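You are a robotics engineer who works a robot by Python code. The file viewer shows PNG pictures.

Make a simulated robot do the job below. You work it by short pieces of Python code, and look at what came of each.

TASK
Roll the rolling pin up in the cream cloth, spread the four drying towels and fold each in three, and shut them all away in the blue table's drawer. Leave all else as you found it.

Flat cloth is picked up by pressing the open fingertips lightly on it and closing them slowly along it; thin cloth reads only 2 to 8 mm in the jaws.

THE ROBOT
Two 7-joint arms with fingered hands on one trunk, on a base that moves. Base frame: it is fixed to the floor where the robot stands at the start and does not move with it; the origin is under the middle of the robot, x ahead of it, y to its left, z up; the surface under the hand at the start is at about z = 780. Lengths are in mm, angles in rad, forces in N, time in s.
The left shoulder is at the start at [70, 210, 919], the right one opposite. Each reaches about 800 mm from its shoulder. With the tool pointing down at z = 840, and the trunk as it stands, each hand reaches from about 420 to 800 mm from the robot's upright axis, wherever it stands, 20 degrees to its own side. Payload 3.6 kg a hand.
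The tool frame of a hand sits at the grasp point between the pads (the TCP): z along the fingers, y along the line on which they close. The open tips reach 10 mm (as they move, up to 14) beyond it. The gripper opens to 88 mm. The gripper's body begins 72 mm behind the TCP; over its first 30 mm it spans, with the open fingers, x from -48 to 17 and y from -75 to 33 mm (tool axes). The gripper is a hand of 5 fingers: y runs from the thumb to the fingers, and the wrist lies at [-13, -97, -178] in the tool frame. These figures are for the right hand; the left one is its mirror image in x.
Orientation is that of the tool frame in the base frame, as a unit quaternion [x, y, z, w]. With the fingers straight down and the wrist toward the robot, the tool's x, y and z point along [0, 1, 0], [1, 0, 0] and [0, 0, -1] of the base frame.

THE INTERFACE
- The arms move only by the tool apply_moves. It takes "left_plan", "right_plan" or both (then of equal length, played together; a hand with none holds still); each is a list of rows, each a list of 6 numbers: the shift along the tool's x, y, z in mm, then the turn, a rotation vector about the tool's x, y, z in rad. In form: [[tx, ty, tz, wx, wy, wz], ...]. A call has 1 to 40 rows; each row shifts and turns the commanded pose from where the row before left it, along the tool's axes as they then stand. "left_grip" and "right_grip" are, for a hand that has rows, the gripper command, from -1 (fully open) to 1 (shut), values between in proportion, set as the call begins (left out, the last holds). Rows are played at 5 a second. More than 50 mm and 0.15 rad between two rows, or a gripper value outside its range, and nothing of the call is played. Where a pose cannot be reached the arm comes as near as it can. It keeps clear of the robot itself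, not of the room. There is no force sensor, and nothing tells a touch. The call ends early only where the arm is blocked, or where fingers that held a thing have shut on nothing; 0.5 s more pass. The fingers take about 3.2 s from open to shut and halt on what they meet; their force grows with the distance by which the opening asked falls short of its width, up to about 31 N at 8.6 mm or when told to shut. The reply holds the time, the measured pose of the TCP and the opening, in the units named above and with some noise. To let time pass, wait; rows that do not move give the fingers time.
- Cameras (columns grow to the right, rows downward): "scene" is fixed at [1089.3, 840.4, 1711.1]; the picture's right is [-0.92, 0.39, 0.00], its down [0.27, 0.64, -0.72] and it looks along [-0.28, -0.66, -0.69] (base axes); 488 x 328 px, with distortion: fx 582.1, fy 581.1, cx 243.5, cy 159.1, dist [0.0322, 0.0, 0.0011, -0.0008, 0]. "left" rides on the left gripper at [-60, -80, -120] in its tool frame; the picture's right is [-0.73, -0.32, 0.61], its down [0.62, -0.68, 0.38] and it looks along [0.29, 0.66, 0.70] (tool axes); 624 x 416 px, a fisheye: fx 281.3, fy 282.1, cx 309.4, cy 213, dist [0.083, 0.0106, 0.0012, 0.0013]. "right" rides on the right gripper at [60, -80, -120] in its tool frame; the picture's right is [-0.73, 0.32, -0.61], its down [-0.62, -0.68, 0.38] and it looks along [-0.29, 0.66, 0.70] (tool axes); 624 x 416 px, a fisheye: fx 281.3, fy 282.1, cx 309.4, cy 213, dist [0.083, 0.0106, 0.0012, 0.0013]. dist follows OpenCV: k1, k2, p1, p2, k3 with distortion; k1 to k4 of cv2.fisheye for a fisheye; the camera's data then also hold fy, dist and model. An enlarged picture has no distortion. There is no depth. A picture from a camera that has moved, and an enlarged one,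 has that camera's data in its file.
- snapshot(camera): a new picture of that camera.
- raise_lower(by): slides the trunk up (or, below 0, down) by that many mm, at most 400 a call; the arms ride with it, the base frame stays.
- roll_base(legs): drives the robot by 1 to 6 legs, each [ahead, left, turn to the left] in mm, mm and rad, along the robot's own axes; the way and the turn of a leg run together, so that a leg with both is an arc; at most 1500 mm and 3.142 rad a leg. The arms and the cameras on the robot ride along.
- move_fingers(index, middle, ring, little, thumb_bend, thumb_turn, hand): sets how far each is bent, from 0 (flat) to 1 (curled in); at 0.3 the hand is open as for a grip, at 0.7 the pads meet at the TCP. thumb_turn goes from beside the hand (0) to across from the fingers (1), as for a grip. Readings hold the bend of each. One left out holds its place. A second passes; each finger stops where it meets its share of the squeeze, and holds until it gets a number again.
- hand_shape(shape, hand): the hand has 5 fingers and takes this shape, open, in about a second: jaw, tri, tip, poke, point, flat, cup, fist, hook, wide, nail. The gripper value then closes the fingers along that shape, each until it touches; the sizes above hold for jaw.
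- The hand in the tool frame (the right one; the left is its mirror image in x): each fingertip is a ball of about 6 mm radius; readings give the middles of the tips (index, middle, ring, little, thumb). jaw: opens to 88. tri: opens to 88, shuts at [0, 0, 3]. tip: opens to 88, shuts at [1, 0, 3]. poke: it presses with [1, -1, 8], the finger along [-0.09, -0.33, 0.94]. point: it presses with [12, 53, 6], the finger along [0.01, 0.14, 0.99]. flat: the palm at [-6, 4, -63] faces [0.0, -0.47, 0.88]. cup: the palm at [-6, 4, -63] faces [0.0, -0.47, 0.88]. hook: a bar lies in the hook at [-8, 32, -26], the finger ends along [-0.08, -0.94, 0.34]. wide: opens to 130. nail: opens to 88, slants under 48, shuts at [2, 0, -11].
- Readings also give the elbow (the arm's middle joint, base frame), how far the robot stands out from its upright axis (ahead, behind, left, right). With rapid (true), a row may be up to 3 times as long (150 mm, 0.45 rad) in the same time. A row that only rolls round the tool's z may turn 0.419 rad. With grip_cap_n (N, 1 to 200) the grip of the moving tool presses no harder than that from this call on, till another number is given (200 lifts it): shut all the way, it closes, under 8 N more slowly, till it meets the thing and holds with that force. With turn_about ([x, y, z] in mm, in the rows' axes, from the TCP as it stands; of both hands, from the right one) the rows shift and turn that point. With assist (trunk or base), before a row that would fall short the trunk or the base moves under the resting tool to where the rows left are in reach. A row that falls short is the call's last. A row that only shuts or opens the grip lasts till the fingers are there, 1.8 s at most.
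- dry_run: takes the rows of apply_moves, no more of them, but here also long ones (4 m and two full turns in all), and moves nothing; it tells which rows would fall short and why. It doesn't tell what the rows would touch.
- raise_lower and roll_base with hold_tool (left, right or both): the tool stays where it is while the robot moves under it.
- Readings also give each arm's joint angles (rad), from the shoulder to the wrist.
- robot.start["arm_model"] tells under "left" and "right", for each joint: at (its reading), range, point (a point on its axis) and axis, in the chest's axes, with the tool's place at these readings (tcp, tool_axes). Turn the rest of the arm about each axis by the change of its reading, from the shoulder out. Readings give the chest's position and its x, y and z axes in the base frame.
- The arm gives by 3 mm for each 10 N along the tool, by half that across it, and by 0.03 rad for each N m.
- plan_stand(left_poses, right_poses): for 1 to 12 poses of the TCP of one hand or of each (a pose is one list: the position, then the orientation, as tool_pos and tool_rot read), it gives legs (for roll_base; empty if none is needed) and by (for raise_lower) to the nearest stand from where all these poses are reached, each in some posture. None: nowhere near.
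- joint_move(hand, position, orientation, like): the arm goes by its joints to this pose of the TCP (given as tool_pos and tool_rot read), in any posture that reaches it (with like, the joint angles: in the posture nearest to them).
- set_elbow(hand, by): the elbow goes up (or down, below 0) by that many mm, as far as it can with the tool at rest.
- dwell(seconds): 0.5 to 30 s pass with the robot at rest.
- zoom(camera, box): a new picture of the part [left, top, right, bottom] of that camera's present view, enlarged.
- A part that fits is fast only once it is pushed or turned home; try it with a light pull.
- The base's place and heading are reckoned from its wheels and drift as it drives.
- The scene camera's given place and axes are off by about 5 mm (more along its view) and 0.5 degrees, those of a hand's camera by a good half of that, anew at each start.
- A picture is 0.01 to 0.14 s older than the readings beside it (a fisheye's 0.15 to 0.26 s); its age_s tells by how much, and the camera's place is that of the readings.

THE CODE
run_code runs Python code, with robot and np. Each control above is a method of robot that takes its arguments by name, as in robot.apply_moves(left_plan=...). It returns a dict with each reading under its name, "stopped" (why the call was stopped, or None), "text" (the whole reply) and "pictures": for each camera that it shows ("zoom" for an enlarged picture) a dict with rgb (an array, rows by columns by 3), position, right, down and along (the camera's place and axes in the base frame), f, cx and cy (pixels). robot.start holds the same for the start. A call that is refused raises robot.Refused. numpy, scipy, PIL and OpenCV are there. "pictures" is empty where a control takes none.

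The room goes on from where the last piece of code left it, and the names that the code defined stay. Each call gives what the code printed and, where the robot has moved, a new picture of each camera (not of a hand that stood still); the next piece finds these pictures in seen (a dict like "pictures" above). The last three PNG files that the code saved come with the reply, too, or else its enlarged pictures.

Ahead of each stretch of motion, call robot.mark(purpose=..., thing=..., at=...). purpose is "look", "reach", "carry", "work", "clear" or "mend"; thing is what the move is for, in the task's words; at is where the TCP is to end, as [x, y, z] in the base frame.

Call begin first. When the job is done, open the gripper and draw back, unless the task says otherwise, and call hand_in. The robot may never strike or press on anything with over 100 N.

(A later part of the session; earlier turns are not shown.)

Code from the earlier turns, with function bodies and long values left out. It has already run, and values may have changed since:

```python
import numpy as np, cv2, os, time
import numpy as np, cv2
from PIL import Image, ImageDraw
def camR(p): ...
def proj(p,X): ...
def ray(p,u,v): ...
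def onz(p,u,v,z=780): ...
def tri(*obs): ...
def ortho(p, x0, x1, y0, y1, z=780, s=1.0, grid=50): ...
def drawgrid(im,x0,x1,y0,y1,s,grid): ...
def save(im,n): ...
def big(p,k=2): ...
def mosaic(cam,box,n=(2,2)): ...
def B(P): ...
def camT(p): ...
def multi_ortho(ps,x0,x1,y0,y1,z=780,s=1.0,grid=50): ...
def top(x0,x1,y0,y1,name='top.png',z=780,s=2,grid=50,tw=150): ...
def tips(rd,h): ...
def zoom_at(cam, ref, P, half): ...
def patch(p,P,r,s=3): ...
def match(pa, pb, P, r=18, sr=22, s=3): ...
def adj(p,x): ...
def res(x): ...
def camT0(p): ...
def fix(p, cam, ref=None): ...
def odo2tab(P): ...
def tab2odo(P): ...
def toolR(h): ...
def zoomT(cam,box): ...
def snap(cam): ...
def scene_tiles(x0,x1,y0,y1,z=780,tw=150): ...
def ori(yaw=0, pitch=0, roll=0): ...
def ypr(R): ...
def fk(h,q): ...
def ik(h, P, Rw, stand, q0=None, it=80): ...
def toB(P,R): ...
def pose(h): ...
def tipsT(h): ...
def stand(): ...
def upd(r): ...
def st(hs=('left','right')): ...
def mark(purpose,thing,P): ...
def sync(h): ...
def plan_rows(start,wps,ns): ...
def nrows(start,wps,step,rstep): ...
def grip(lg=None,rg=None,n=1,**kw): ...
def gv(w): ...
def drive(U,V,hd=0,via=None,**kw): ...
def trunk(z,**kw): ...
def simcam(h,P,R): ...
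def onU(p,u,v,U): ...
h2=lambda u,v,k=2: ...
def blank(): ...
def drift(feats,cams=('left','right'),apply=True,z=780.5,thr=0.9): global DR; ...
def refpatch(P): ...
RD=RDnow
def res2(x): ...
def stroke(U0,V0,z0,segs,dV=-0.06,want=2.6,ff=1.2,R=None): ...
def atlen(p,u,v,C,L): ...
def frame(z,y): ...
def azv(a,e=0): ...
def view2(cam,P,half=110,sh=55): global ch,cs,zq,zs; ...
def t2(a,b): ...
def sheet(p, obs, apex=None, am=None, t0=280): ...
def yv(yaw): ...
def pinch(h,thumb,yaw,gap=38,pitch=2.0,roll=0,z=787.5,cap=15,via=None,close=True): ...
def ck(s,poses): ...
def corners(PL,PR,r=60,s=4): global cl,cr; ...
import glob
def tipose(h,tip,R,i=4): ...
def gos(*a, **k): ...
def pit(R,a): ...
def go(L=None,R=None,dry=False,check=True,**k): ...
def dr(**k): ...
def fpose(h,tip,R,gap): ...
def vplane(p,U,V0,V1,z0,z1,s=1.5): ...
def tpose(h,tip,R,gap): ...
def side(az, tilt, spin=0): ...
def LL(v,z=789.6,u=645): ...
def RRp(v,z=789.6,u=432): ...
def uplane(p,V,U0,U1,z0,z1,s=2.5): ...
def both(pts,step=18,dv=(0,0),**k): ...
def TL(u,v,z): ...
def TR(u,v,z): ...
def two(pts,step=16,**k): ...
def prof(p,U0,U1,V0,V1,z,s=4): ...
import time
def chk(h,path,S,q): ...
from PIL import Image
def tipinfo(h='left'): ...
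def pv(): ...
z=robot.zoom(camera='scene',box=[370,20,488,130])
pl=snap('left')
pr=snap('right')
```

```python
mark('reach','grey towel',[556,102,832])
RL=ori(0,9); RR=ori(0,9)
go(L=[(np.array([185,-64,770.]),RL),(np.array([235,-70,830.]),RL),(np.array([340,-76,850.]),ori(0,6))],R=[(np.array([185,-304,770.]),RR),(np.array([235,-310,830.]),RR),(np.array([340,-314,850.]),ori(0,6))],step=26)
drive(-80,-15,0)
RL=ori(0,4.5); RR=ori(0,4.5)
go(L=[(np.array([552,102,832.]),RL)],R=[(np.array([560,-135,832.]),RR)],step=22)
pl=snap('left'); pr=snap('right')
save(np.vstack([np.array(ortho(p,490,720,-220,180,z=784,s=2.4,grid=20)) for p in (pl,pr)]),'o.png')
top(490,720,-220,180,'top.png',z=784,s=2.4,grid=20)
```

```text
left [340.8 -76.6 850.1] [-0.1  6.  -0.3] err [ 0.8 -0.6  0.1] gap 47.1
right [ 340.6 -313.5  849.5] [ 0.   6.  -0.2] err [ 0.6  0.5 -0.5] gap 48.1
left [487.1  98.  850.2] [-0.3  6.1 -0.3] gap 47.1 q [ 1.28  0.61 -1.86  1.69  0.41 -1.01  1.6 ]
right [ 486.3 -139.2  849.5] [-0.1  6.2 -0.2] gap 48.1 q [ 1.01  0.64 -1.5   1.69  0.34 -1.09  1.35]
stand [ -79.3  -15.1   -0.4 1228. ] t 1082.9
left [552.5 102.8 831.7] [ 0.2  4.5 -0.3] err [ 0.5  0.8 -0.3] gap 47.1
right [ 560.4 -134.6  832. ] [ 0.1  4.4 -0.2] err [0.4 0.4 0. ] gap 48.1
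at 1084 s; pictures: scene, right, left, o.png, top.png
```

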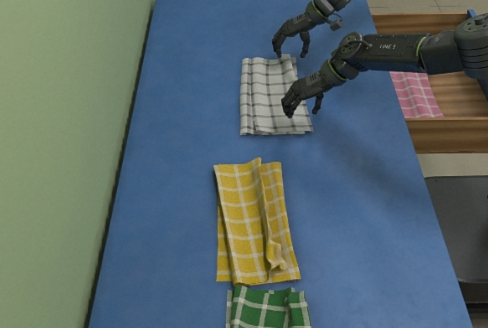

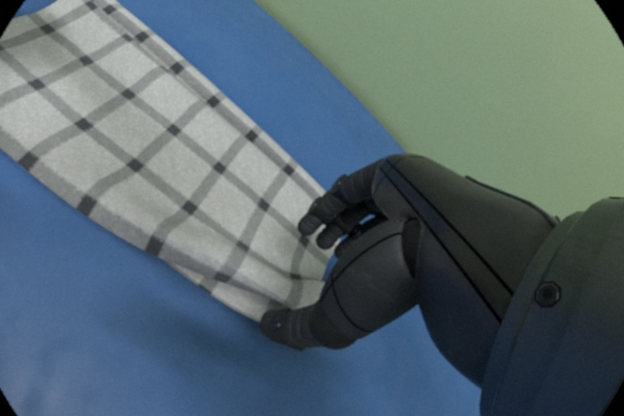

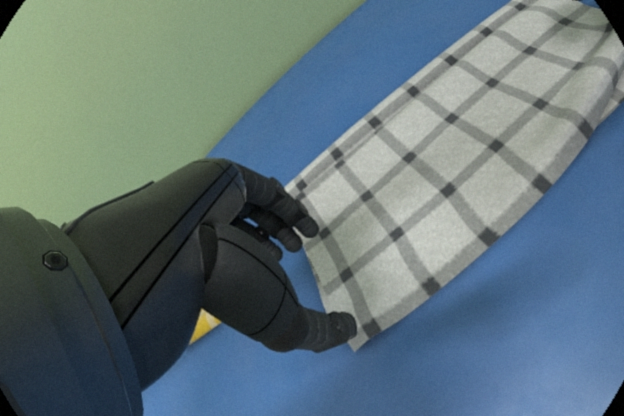

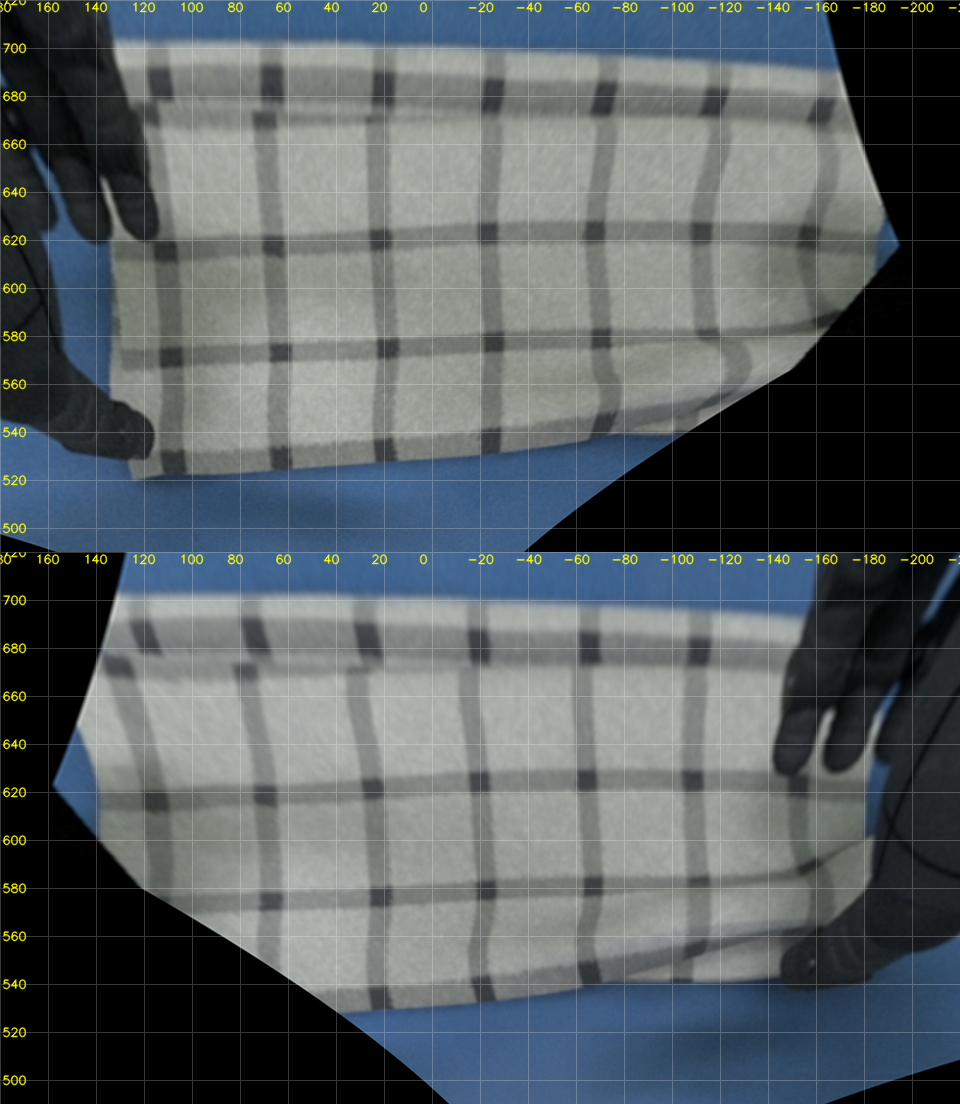

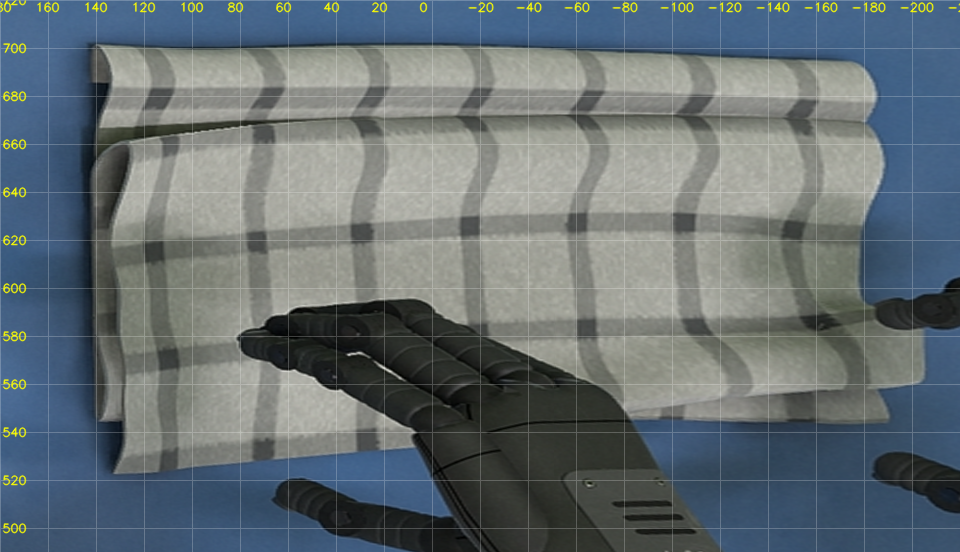

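```python
z=robot.zoom(camera='scene',box=[235,100,320,150]); save(z['pictures']['zoom']['rgb'],'z1.png')
zl=zoomT('right',[150,220,330,380]); save(zl['rgb'],'z2.png')
```

```text
at 1084 s; pictures: z1.png, z2.png
```

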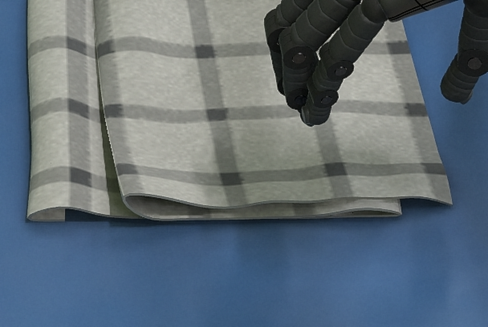

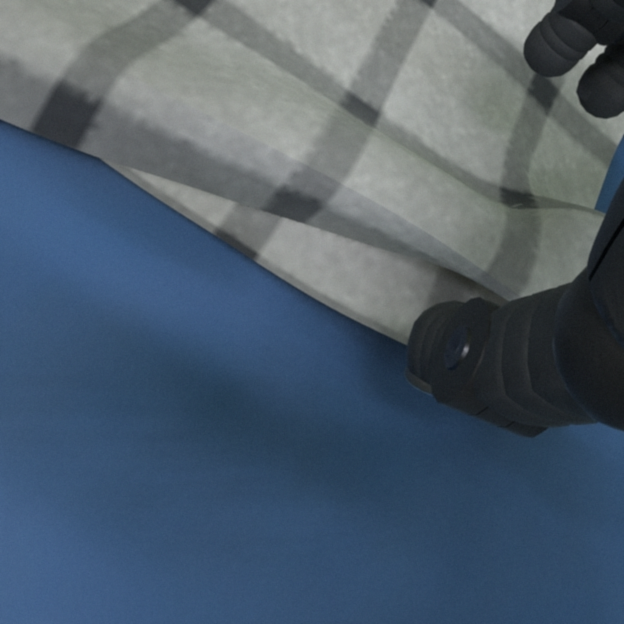

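```python
print(os.getcwd()); fs=sorted(glob.glob('**/*.png',recursive=True)); print(len(fs),fs[:5],fs[-30:])
print({k:v for k,v in RD.items() if k not in('pictures','text') and ('stand' in k or 'chest' in k or 'out' in k or 'base' in k)})
```

```text
/workdir/runs/start0
1941 ['a.png', 'b.png', 'c.png', 'd.png', 'e.png'] ['pics/992_zoom.png', 'pics/993_left.png', 'pics/993_right.png', 'pics/993_scene.png', 'pics/998_left.png', 'pics/998_right.png', 'pics/998_scene.png', 'pk_top.png', 'pk_top2.png', 'pk_top3.png', 'pk_top4.png', 'pk_top5.png', 'pv.png', 'r.png', 'right_o.png', 'ro.png', 's.png', 'sc.png', 'sc_a1.png', 'scene_o.png', 'top.png', 'u.png', 'v.png', 'v1.png', 'v2.png', 'y.png', 'y1.png', 'z1.png', 'z2.png', 'z3.png']
{'stands out': [700.0, 270.0, 400.0, 390.0], 'chest position': [-81.5, 21.5, 1228.6], 'chest axes': [[0.9152, -0.403, -0.0035], [0.403, 0.9152, 0.0], [0.0032, -0.0014, 1.0]], "left joints allow a turn about the tool's z of": [0.524, -1.396], "right joints allow a turn about the tool's z of": [1.222, -0.524], 'left hand out of reach, approached as far as the arm can': 'row 1'}
at 1084 s; pictures: none, as the robot has not moved
```

```python
sf=sorted(glob.glob('pics/*_scene.png'),key=lambda s:int(s.split('/')[1].split('_')[0])); print(len(sf))
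sel=sf[::max(1,len(sf)//36)][:40]
tiles=[]
for f_ in sel:
    im_=Image.open(f_).convert('RGB').crop((244,0,488,328)).resize((163,219)); ImageDraw.Draw(im_).text((2,2),f_[5:9],fill=(255,255,0)); tiles.append(np.array(im_))
while len(tiles)%8: tiles.append(np.zeros_like(tiles[0]))
save(np.vstack([np.hstack(tiles[i:i+8]) for i in range(0,len(tiles),8)]),'sheet.png')
```

```text
300
at 1084 s; pictures: sheet.png
```

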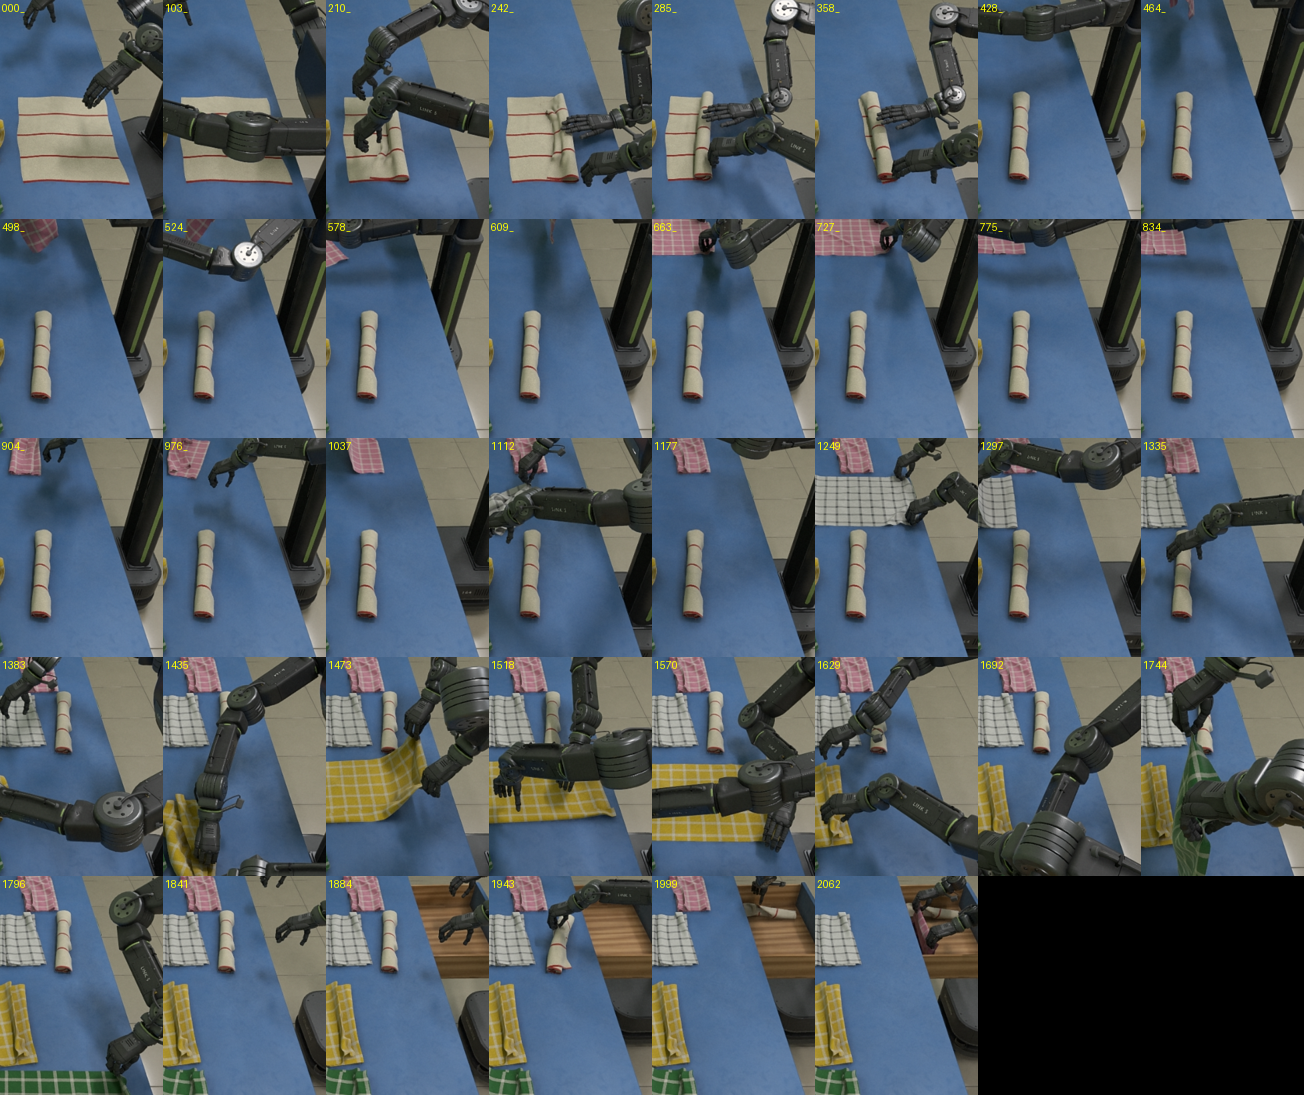

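```python
RL=ori(-4,-3); RR=ori(1,-3)
PL,_=fpose('left',(714,100,785),RL,58); PR,_=fpose('right',(706,-140,785),RR,58); print(PL,PR)
ql=np.array(RD['left joint angles']) if 'left joint angles' in RD else np.array([1.1,0.6,-1.7,1.3,0.5,-0.9,1.4])
for S in [(-15,-5,0,1140),(-15,-5,0,1120),(-25,-5,0,1100)]:
    print(S); chk('left',[(PL,RL)],S,ql); chk('right',[(PR,RR)],S,np.array([1.0,0.6,-1.4,1.3,0.4,-1.0,1.3]))
    for h,P_,R_ in(('left',PL,RL),('right',PR,RR)):
        w=P_+R_@np.array([13 if h=='left' else -13,-97,-178]); s_=np.array([S[0]+70,S[1]+(210 if h=='left' else -210),S[3]]); print(h,round(np.linalg.norm(w-s_)))
```

```text
[679.161 100.431 790.027] [ 671.186 -138.607  790.027]
(-15, -5, 0, 1140)
[679. 100. 790.] err 0.0 0.000 margin 0.55 [ 1.22  0.24 -1.45  0.82  0.93 -0.87  0.68] elbow [ 340.  251. 1039.]
[ 671. -139.  790.] err 0.0 0.000 margin 0.50 [ 1.19  0.34 -1.41  0.93  0.87 -0.91  0.75] elbow [ 333. -289. 1035.]
left 570
right 558
(-15, -5, 0, 1120)
[679. 100. 790.] err 0.0 0.000 margin 0.51 [ 1.26  0.27 -1.47  0.87  0.96 -0.9   0.7 ] elbow [ 343.  260. 1031.]
[ 671. -139.  790.] err 0.0 0.000 margin 0.47 [ 1.24  0.36 -1.45  0.98  0.91 -0.94  0.77] elbow [ 335. -297. 1028.]
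left 564
right 552
(-25, -5, 0, 1100)
[679. 100. 790.] err 0.0 0.000 margin 0.50 [ 1.3   0.25 -1.48  0.83  1.01 -0.92  0.66] elbow [ 337.  253. 1023.]
[ 671. -139.  790.] err 0.0 0.000 margin 0.46 [ 1.29  0.34 -1.46  0.94  0.96 -0.95  0.73] elbow [ 331. -291. 1021.]
left 569
right 557
at 1084 s; pictures: none, as the robot has not moved
```

```python
mark('reach','grey towel',PL+[0,0,35])
r=drive(-18,-8,0); print(r['stopped'])
r=trunk(1120,hold_tool='both'); print(r['stopped'])
up=np.array([0,0,36.])
go(L=[(PL+up,RL)],R=[(PR+up,RR)],lg=gv(58),rg=gv(58),step=18)
st()
pl=snap('left'); pr=snap('right')
save(np.vstack([np.array(ortho(p,570,760,-220,180,z=790,s=2.4,grid=20)) for p in (pl,pr)]),'o.png')
top(570,760,-220,180,'top.png',z=790,s=2.4,grid=20)
```

```text
left [612.2 114.  831.8] [ 0.7  4.6 -0.3] gap 47.1 q [ 1.27  0.47 -1.85  1.32  0.57 -0.81  1.44]
right [ 622.  -122.9  831.7] [ 0.4  4.4 -0.2] gap 48.1 q [ 1.06  0.45 -1.47  1.26  0.48 -0.91  1.16]
stand [ -17.9   -9.2    0.3 1228.6] t 1086.2
None
None
left [678.6 100.5 825.2] [-3.8 -3.   0.2] err [-0.6  0.  -0.8] gap 57.5
right [ 671.3 -138.1  825.6] [ 0.9 -2.8 -0.1] err [ 0.1  0.5 -0.4] gap 58.7
left [678.6 100.5 825.2] [-3.8 -3.   0.2] gap 57.5 q [ 1.44  0.31 -1.74  0.97  1.16 -0.87  0.79]
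right [ 671.3 -138.1  825.6] [ 0.9 -2.8 -0.1] gap 58.7 q [ 1.26  0.39 -1.37  1.07  0.88 -1.04  0.77]
stand [ -17.9   -9.2    0.3 1119.9] t 1090.7
at 1091 s; pictures: scene, right, left, o.png, top.png
```

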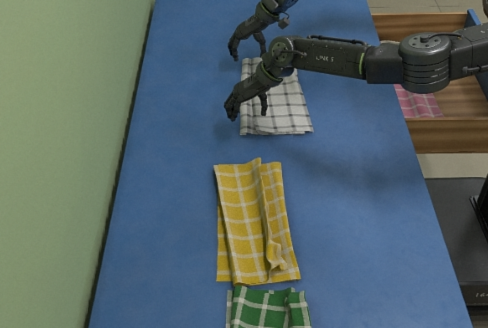

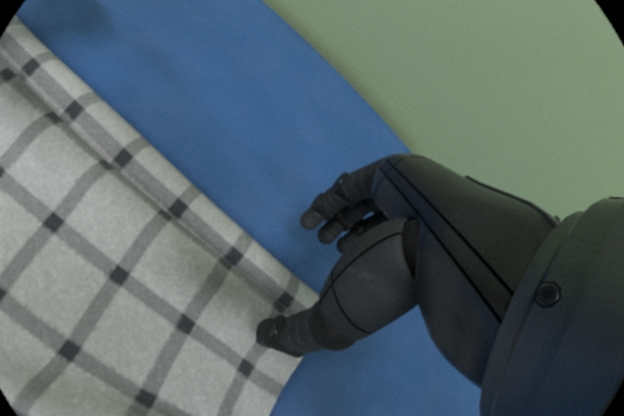

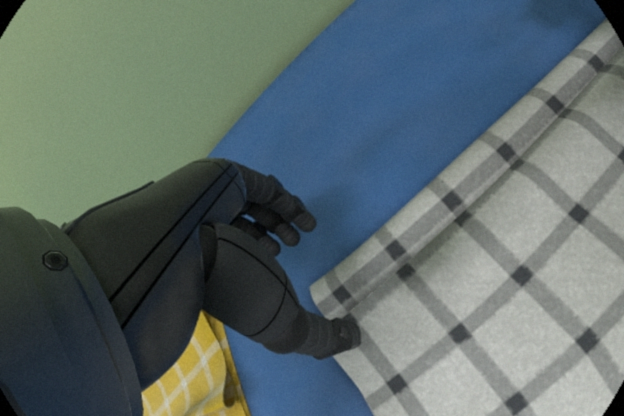

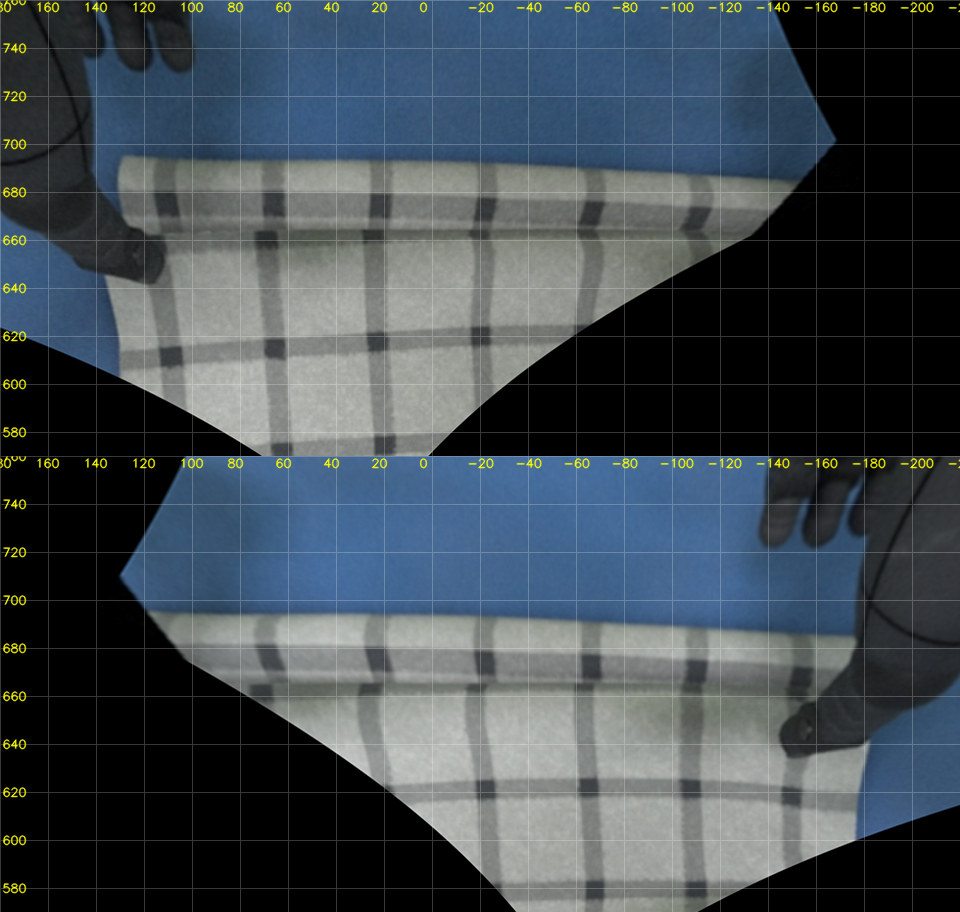

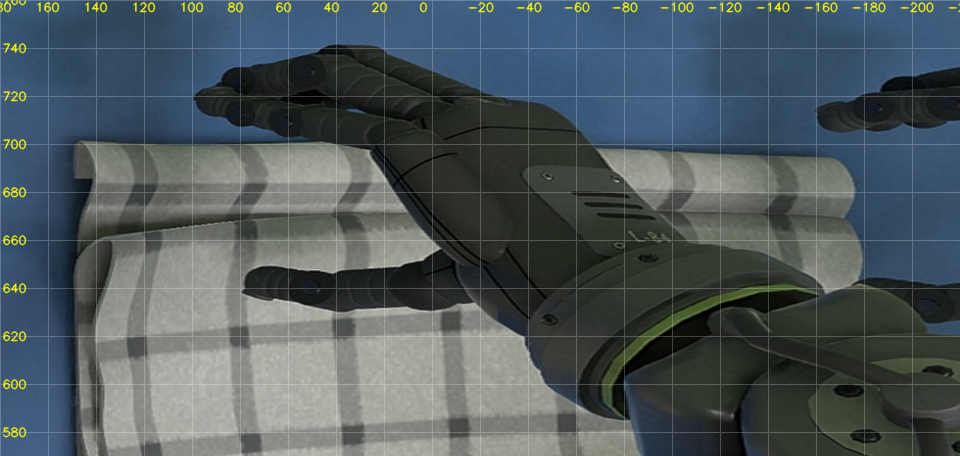

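```python
PL=np.array([669,97,790.]); PR=np.array([663,-141,790.])
mark('reach','grey towel',PL)
gos(L=[(PL,RL)],R=[(PR,RR)],step=10,grip_cap_n=15)
print(np.round(tipsT('left')[[0,1,4]]),np.round(tipsT('right')[[0,1,4]]))
sh=np.array([-20,0,0.5])
mark('work','grey towel',PL+sh)
gos(L=[(PL+sh,RL)],R=[(PR+sh,RR)],lg=gv(16),rg=gv(16),step=2.7,hold=2)
pv()
z=robot.zoom(camera='scene',box=[225,95,310,150]); save(z['pictures']['zoom']['rgb'],'z1.png')
```

```text
left [668.1  97.1 790.7] [-3.8 -2.8  0.3] err [-0.9  0.1  0.7] gap 58.0
right [ 663.  -141.2  791.7] [ 0.9 -2.5 -0. ] err [ 0.  -0.2  1.7] gap 58.7
[[703.  90. 786.]
 [703. 105. 786.]
 [632. 100. 790.]] [[ 698. -135.  788.]
 [ 698. -150.  786.]
 [ 627. -142.  791.]]
left [648.   97.  790.3] [-3.8 -3.   0.2] err [-1.  -0.  -0.2] gap 11.0
right [ 642.7 -141.5  790.8] [ 0.9 -2.8 -0.1] err [-0.3 -0.5  0.3] gap 10.6
at 1095 s; pictures: scene, right, left, pv.png, z1.png
```

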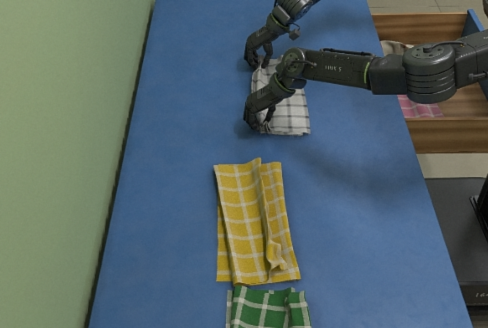

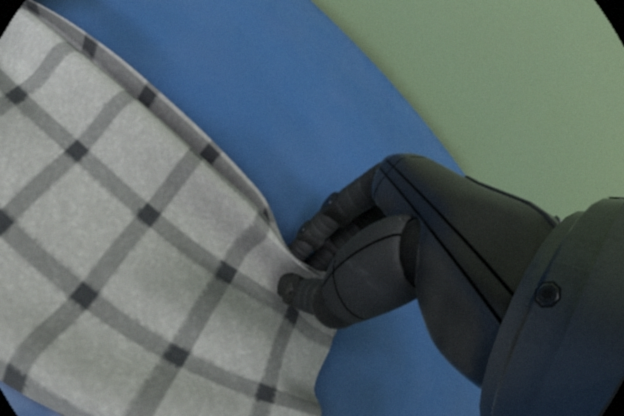

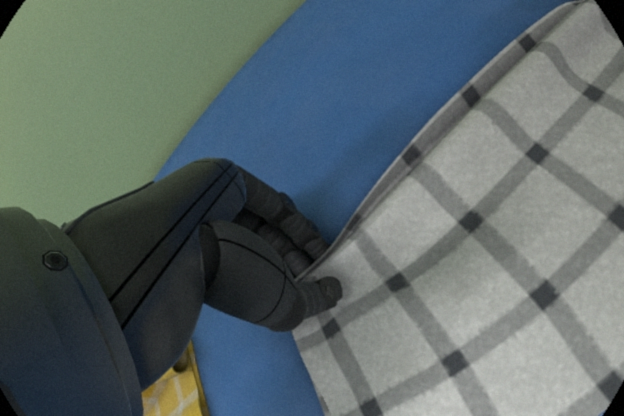

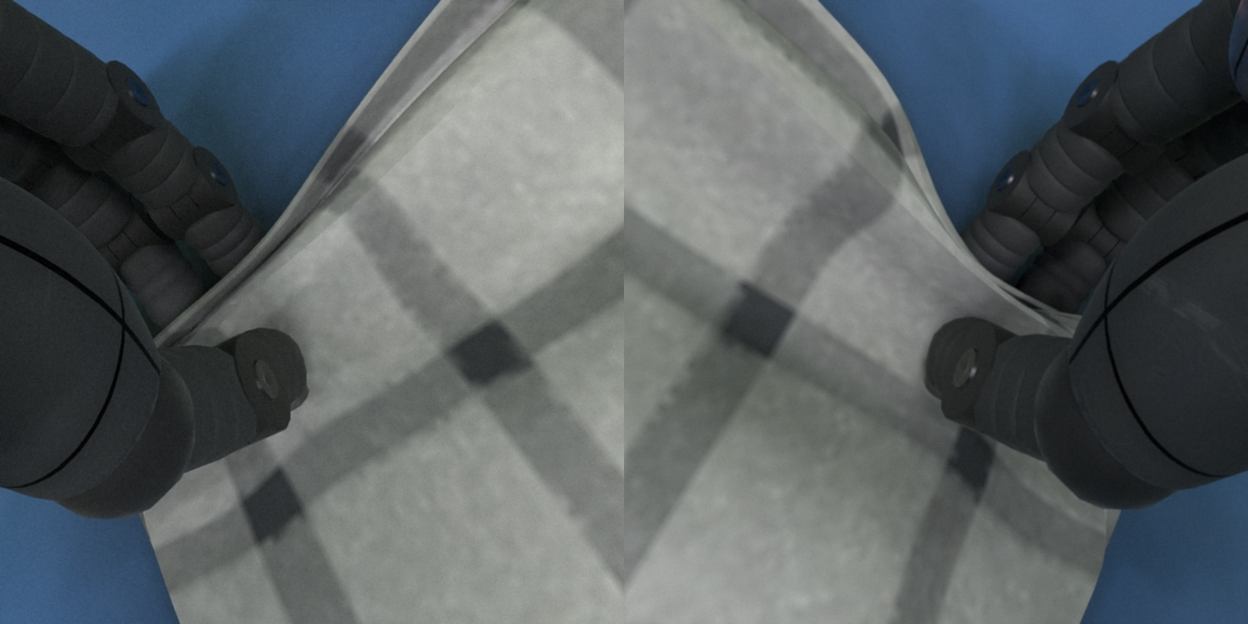

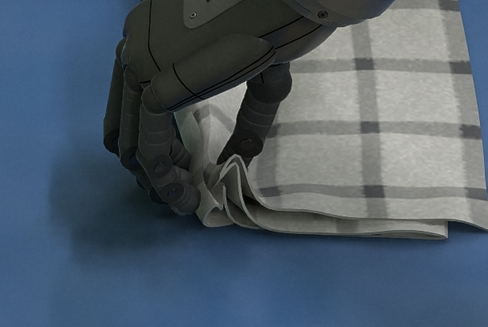

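```python
grip(lg=1,rg=1,n=3,grip_cap_n=13)
mark('carry','grey towel',[630,99,835])
gos(L=[(np.array([634,99,832.]),RL)],R=[(np.array([630,-143,832.]),RR)],step=9)
pv()
z=robot.zoom(camera='scene',box=[225,40,325,150]); save(z['pictures']['zoom']['rgb'],'z1.png')
z=robot.zoom(camera='scene',box=[235,90,310,145]); save(z['pictures']['zoom']['rgb'],'z2.png')
```

```text
gaps 7.6 6.4
left [632.8  98.5 830.2] [-3.8 -3.   0.4] err [-1.2 -0.5 -1.8] gap 6.4
right [ 629.2 -143.3  832.1] [ 0.7 -2.7  0. ] err [-0.8 -0.3  0.1] gap 1.6
at 1099 s; pictures: scene, right, left, pv.png, z1.png, z2.png
```

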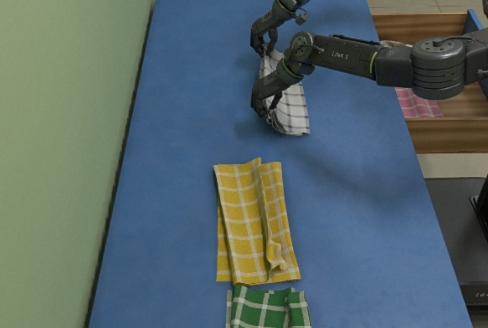

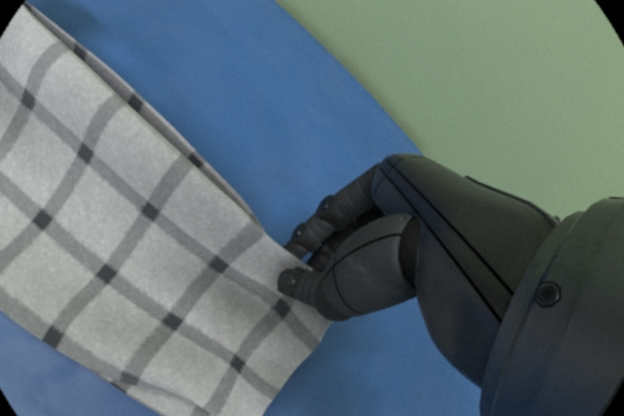

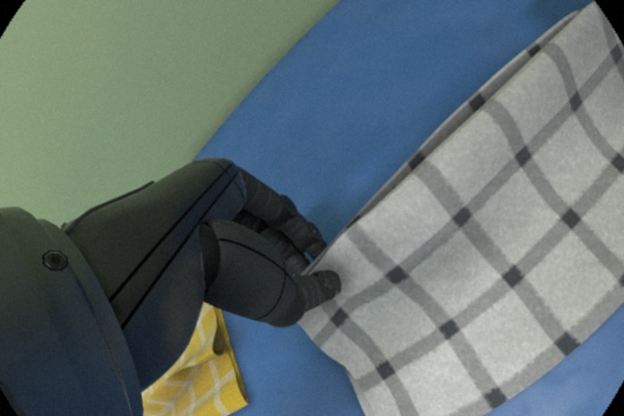

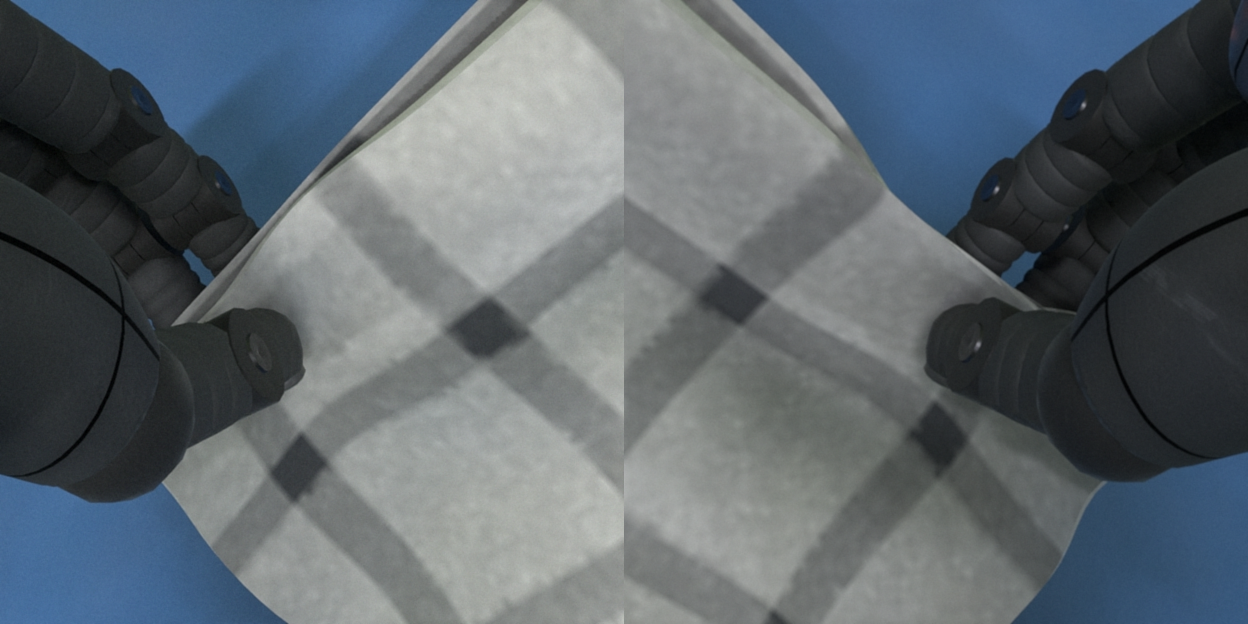

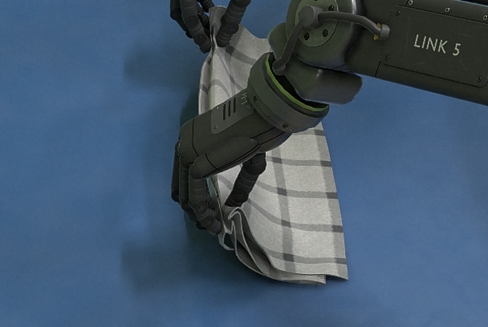

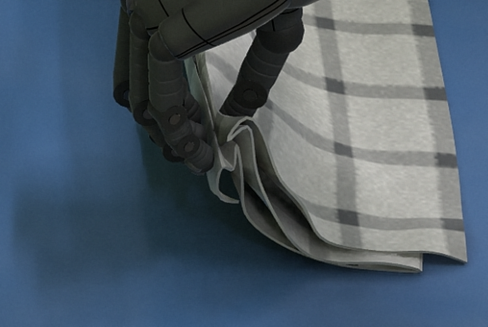

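```python
mark('carry','grey towel',[600,99,945])
RL=ori(-2,0); RR=ori(0,0)
go(L=[(np.array([612,100,850.]),RL)],R=[(np.array([611,-144,850.]),RR)],step=10)
trunk(1222); st()
time.sleep(0.6)
zs=zoomT('scene',[230,50,330,150]); save(zs['rgb'],'z1.png')
save(np.array(uplane(zs,140,520,700,770,980,3)),'u.png')
pl=snap('left'); pr=snap('right')
save(np.vstack([np.array(vplane(p,605,-220,180,770,980,2.0)) for p in (pl,pr)]),'v.png')
for S in [(-270,-180,0,1222),(-310,-180,0,1222)]:
    print(S); chk('right',[((250,-300,900),ori(0,5)),((60,-300,800),ori(0,0)),((-15,-300,765),ori(0,0)),((100,-300,648),ori(0,0))],S,np.array([0.9,0.6,-1.2,1.5,0.4,-1.0,1.0]))
```

```text
left [610.4  99.1 848.8] [-1.9  0.2  0. ] err [-1.6 -0.9 -1.2] gap 6.2
right [ 610.  -144.4  850.4] [-0.1  0.2 -0.1] err [-1.  -0.4  0.4] gap 1.6
left [610.2  99.4 951.5] [-1.9  0.1 -0.1] gap 6.2 q [ 1.53  0.53 -1.81  1.5   0.93 -0.99  1.2 ]
right [ 609.9 -144.   953.1] [-0.1  0.1 -0.1] gap 1.6 q [ 1.25  0.6  -1.39  1.53  0.76 -1.18  1.03]
stand [ -18.    -9.2    0.3 1223.7] t 1101.8
(-270, -180, 0, 1222)
[ 250 -300  900] err 0.0 0.000 margin 0.22 [ 1.32  0.73 -1.78  1.96  0.48 -1.19  1.55] elbow [  36. -573. 1155.]
[  60 -300  800] err 0.7 0.003 margin 0.03 [ 1.45  0.45 -2.54  2.27  0.17 -1.38  2.39] elbow [  76. -509. 1164.]
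[ -15 -300  765] err 0.0 0.000 margin 0.24 [-0.56  0.43 -0.59  2.28 -0.45 -1.11  0.82] elbow [-332. -503.  967.]
[ 100 -300  648] err 0.0 0.000 margin 0.58 [-0.15  0.31 -0.61  1.63 -0.32 -0.84  0.87] elbow [-223. -469.  925.]
(-310, -180, 0, 1222)
[ 250 -300  900] err 0.0 0.000 margin 0.28 [ 1.27  0.68 -1.69  1.8   0.52 -1.13  1.43] elbow [   3. -561. 1145.]
[  60 -300  800] err 0.0 0.000 margin 0.04 [ 0.72  0.81 -1.6   2.18  0.06 -1.37  1.58] elbow [ -88. -592. 1048.]
[ -15 -300  765] err 0.0 0.000 margin 0.25 [-0.42  0.42 -0.59  2.22 -0.35 -1.16  0.79] elbow [-335. -501.  950.]
[ 100 -300  648] err 0.0 0.000 margin 0.58 [-0.04  0.29 -0.63  1.53 -0.25 -0.83  0.83] elbow [-229. -463.  923.]
at 1102 s; pictures: scene, right, left, z1.png, u.png, v.png
```

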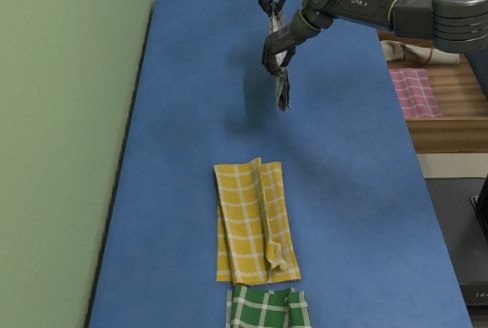

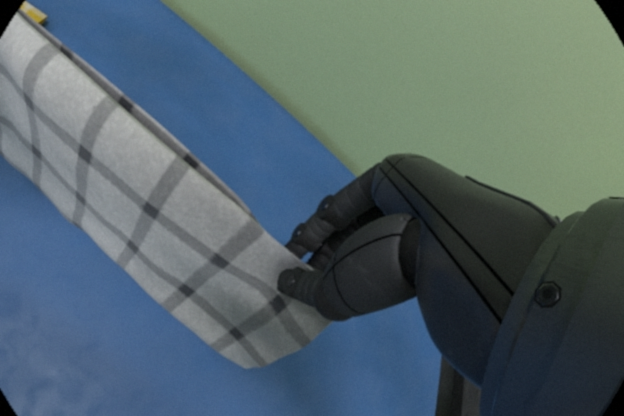

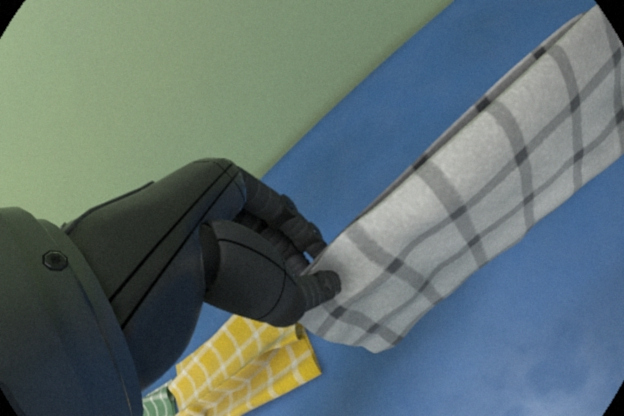

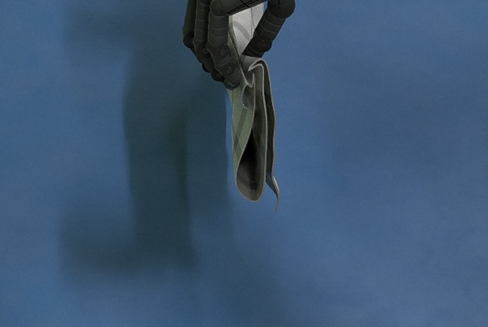

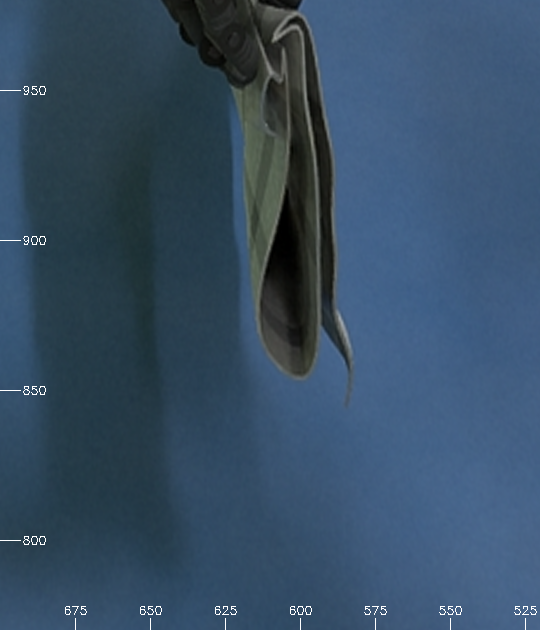

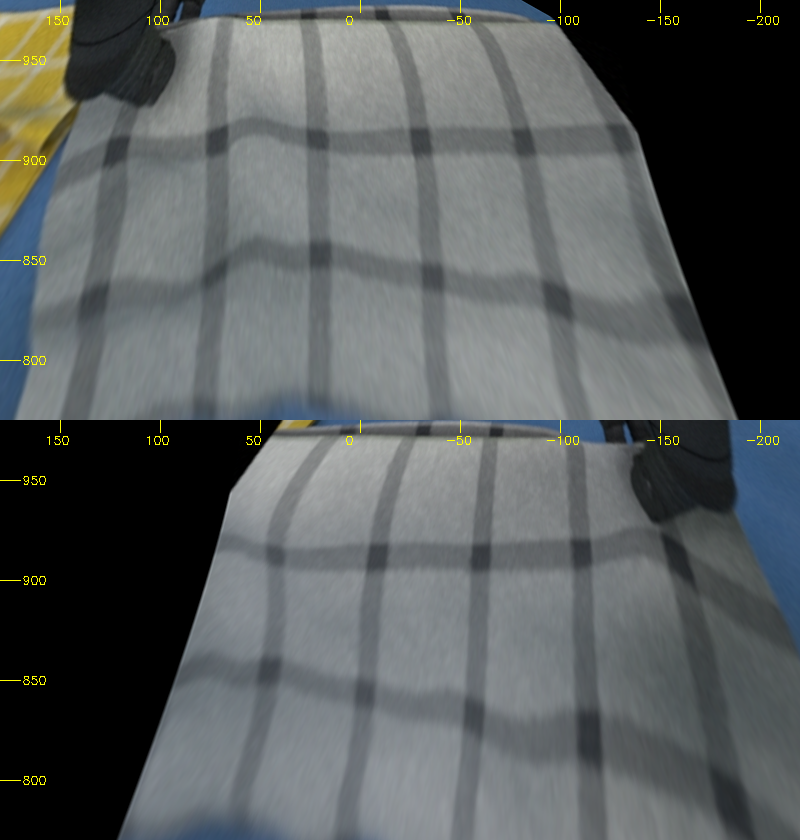

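```python
mark('carry','grey towel',[30,-56,810])
drive(-310,-168,0)
RL=ori(-2,-3); RR=ori(0,-3)
VL,VR=-55,-299
print(dr(L=[(np.array([230,VL,915.]),RL),(np.array([80,VL,830.]),RL),(np.array([25,VL,785.]),RL)],R=[(np.array([230,VR,915.]),RR),(np.array([80,VR,830.]),RR),(np.array([25,VR,785.]),RR)],step=18))
two([(230,915,230,915),(80,830,80,830),(25,785,25,785)],step=18)
st(); time.sleep(0.6)
pl=snap('left'); pr=snap('right')
save(np.vstack([np.array(ortho(p,-120,330,-560,100,z=636,s=1.3,grid=50)) for p in (pl,pr)]),'o2.png')
z=robot.zoom(camera='scene',box=[370,0,488,140]); save(z['pictures']['zoom']['rgb'],'z1.png')
```

```text
left [321.9 -62.1 952. ] [-2.3  0.1 -0.1] gap 6.2 q [ 1.53  0.53 -1.81  1.5   0.93 -0.99  1.2 ]
right [ 320.2 -305.8  952.9] [-0.4 -0.1 -0.1] gap 1.6 q [ 1.25  0.6  -1.39  1.53  0.77 -1.18  1.03]
stand [-312.  -171.3    0.  1223.5] t 1105.0
every row is in reach
left [ 24.9 -54.8 784.6] [-2.3 -3.  -0. ] err [-0.1  0.2 -0.4] gap 6.2
right [  25.  -298.5  784.4] [-0.1 -2.6  0. ] err [-0.   0.5 -0.6] gap 1.6
left [ 24.9 -54.8 784.6] [-2.3 -3.  -0. ] gap 6.2 q [ 1.06  0.72 -2.08  2.21  0.09 -1.36  1.9 ]
right [  25.  -298.5  784.4] [-0.1 -2.6  0. ] gap 1.6 q [ 0.71  0.84 -1.7   2.22  0.01 -1.37  1.66]
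stand [-312.  -171.3    0.  1224.5] t 1109.8
at 1111 s; pictures: scene, right, left, o2.png, z1.png
```

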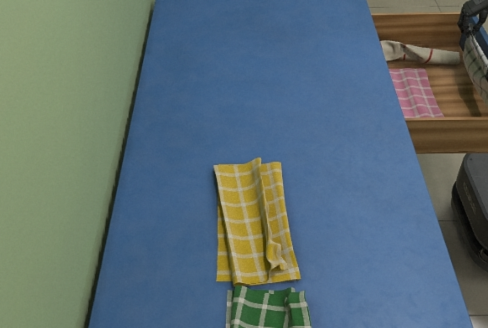

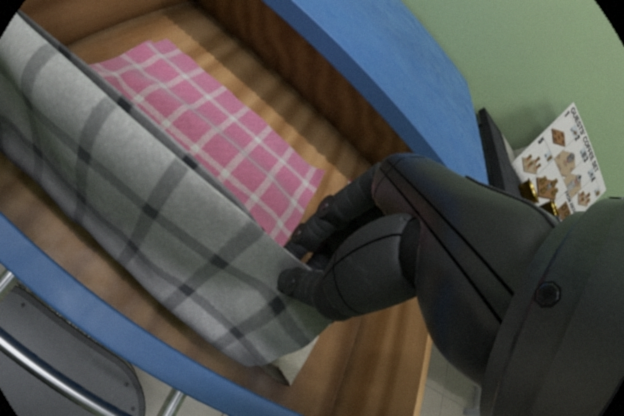

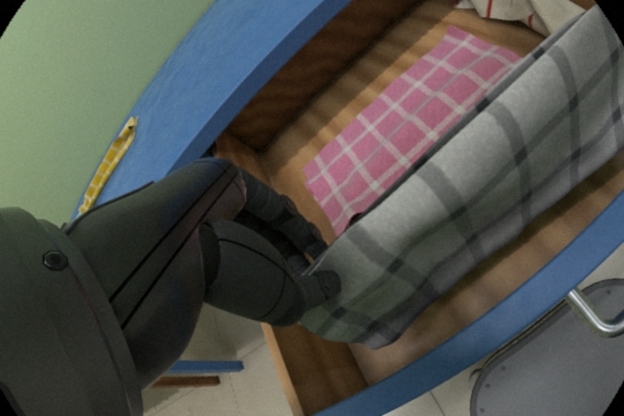

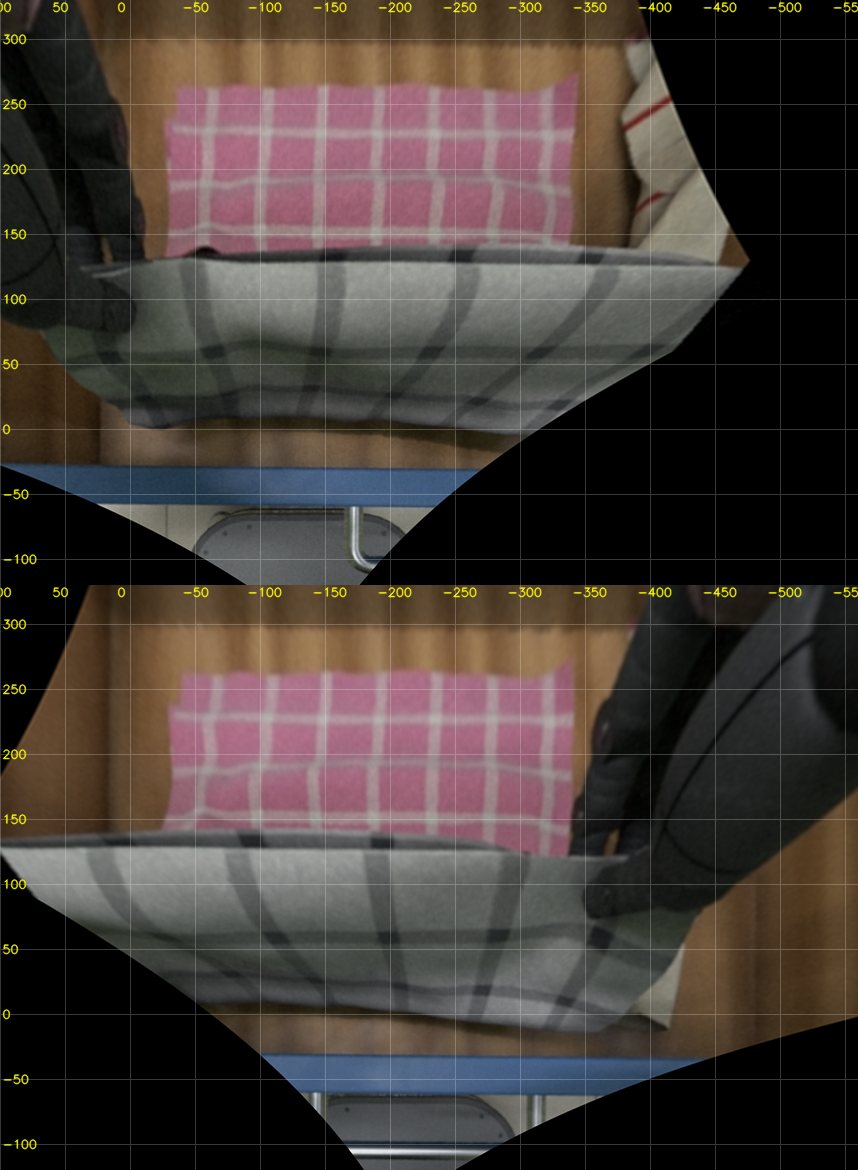

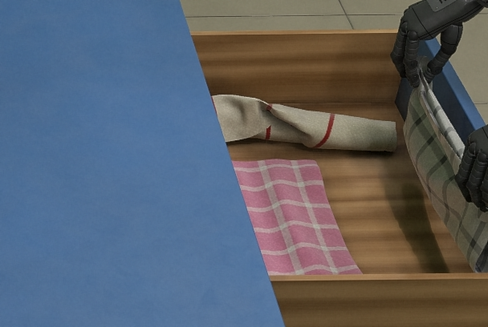

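```python
mark('carry','grey towel',[90,-55,650])
RL=ori(-2,-7); RR=ori(0,-7)
two([(15,748,19,748),(52,702,55,702),(90,651,92,651)],step=11)
z=robot.zoom(camera='scene',box=[380,30,488,130]); save(z['pictures']['zoom']['rgb'],'z1.png')
pl=snap('left'); pr=snap('right')
save(np.vstack([np.array(ortho(p,-60,200,-400,60,z=636,s=2,grid=50)) for p in (pl,pr)]),'o2.png')
```

```text
left [ 90.  -54.6 650.9] [-2.  -7.   0.1] err [-0.   0.4 -0.1] gap 6.2
right [  93.  -298.7  651.1] [-0.1 -6.8  0.1] err [1.  0.3 0.1] gap 1.6
at 1115 s; pictures: scene, right, left, z1.png, o2.png
```

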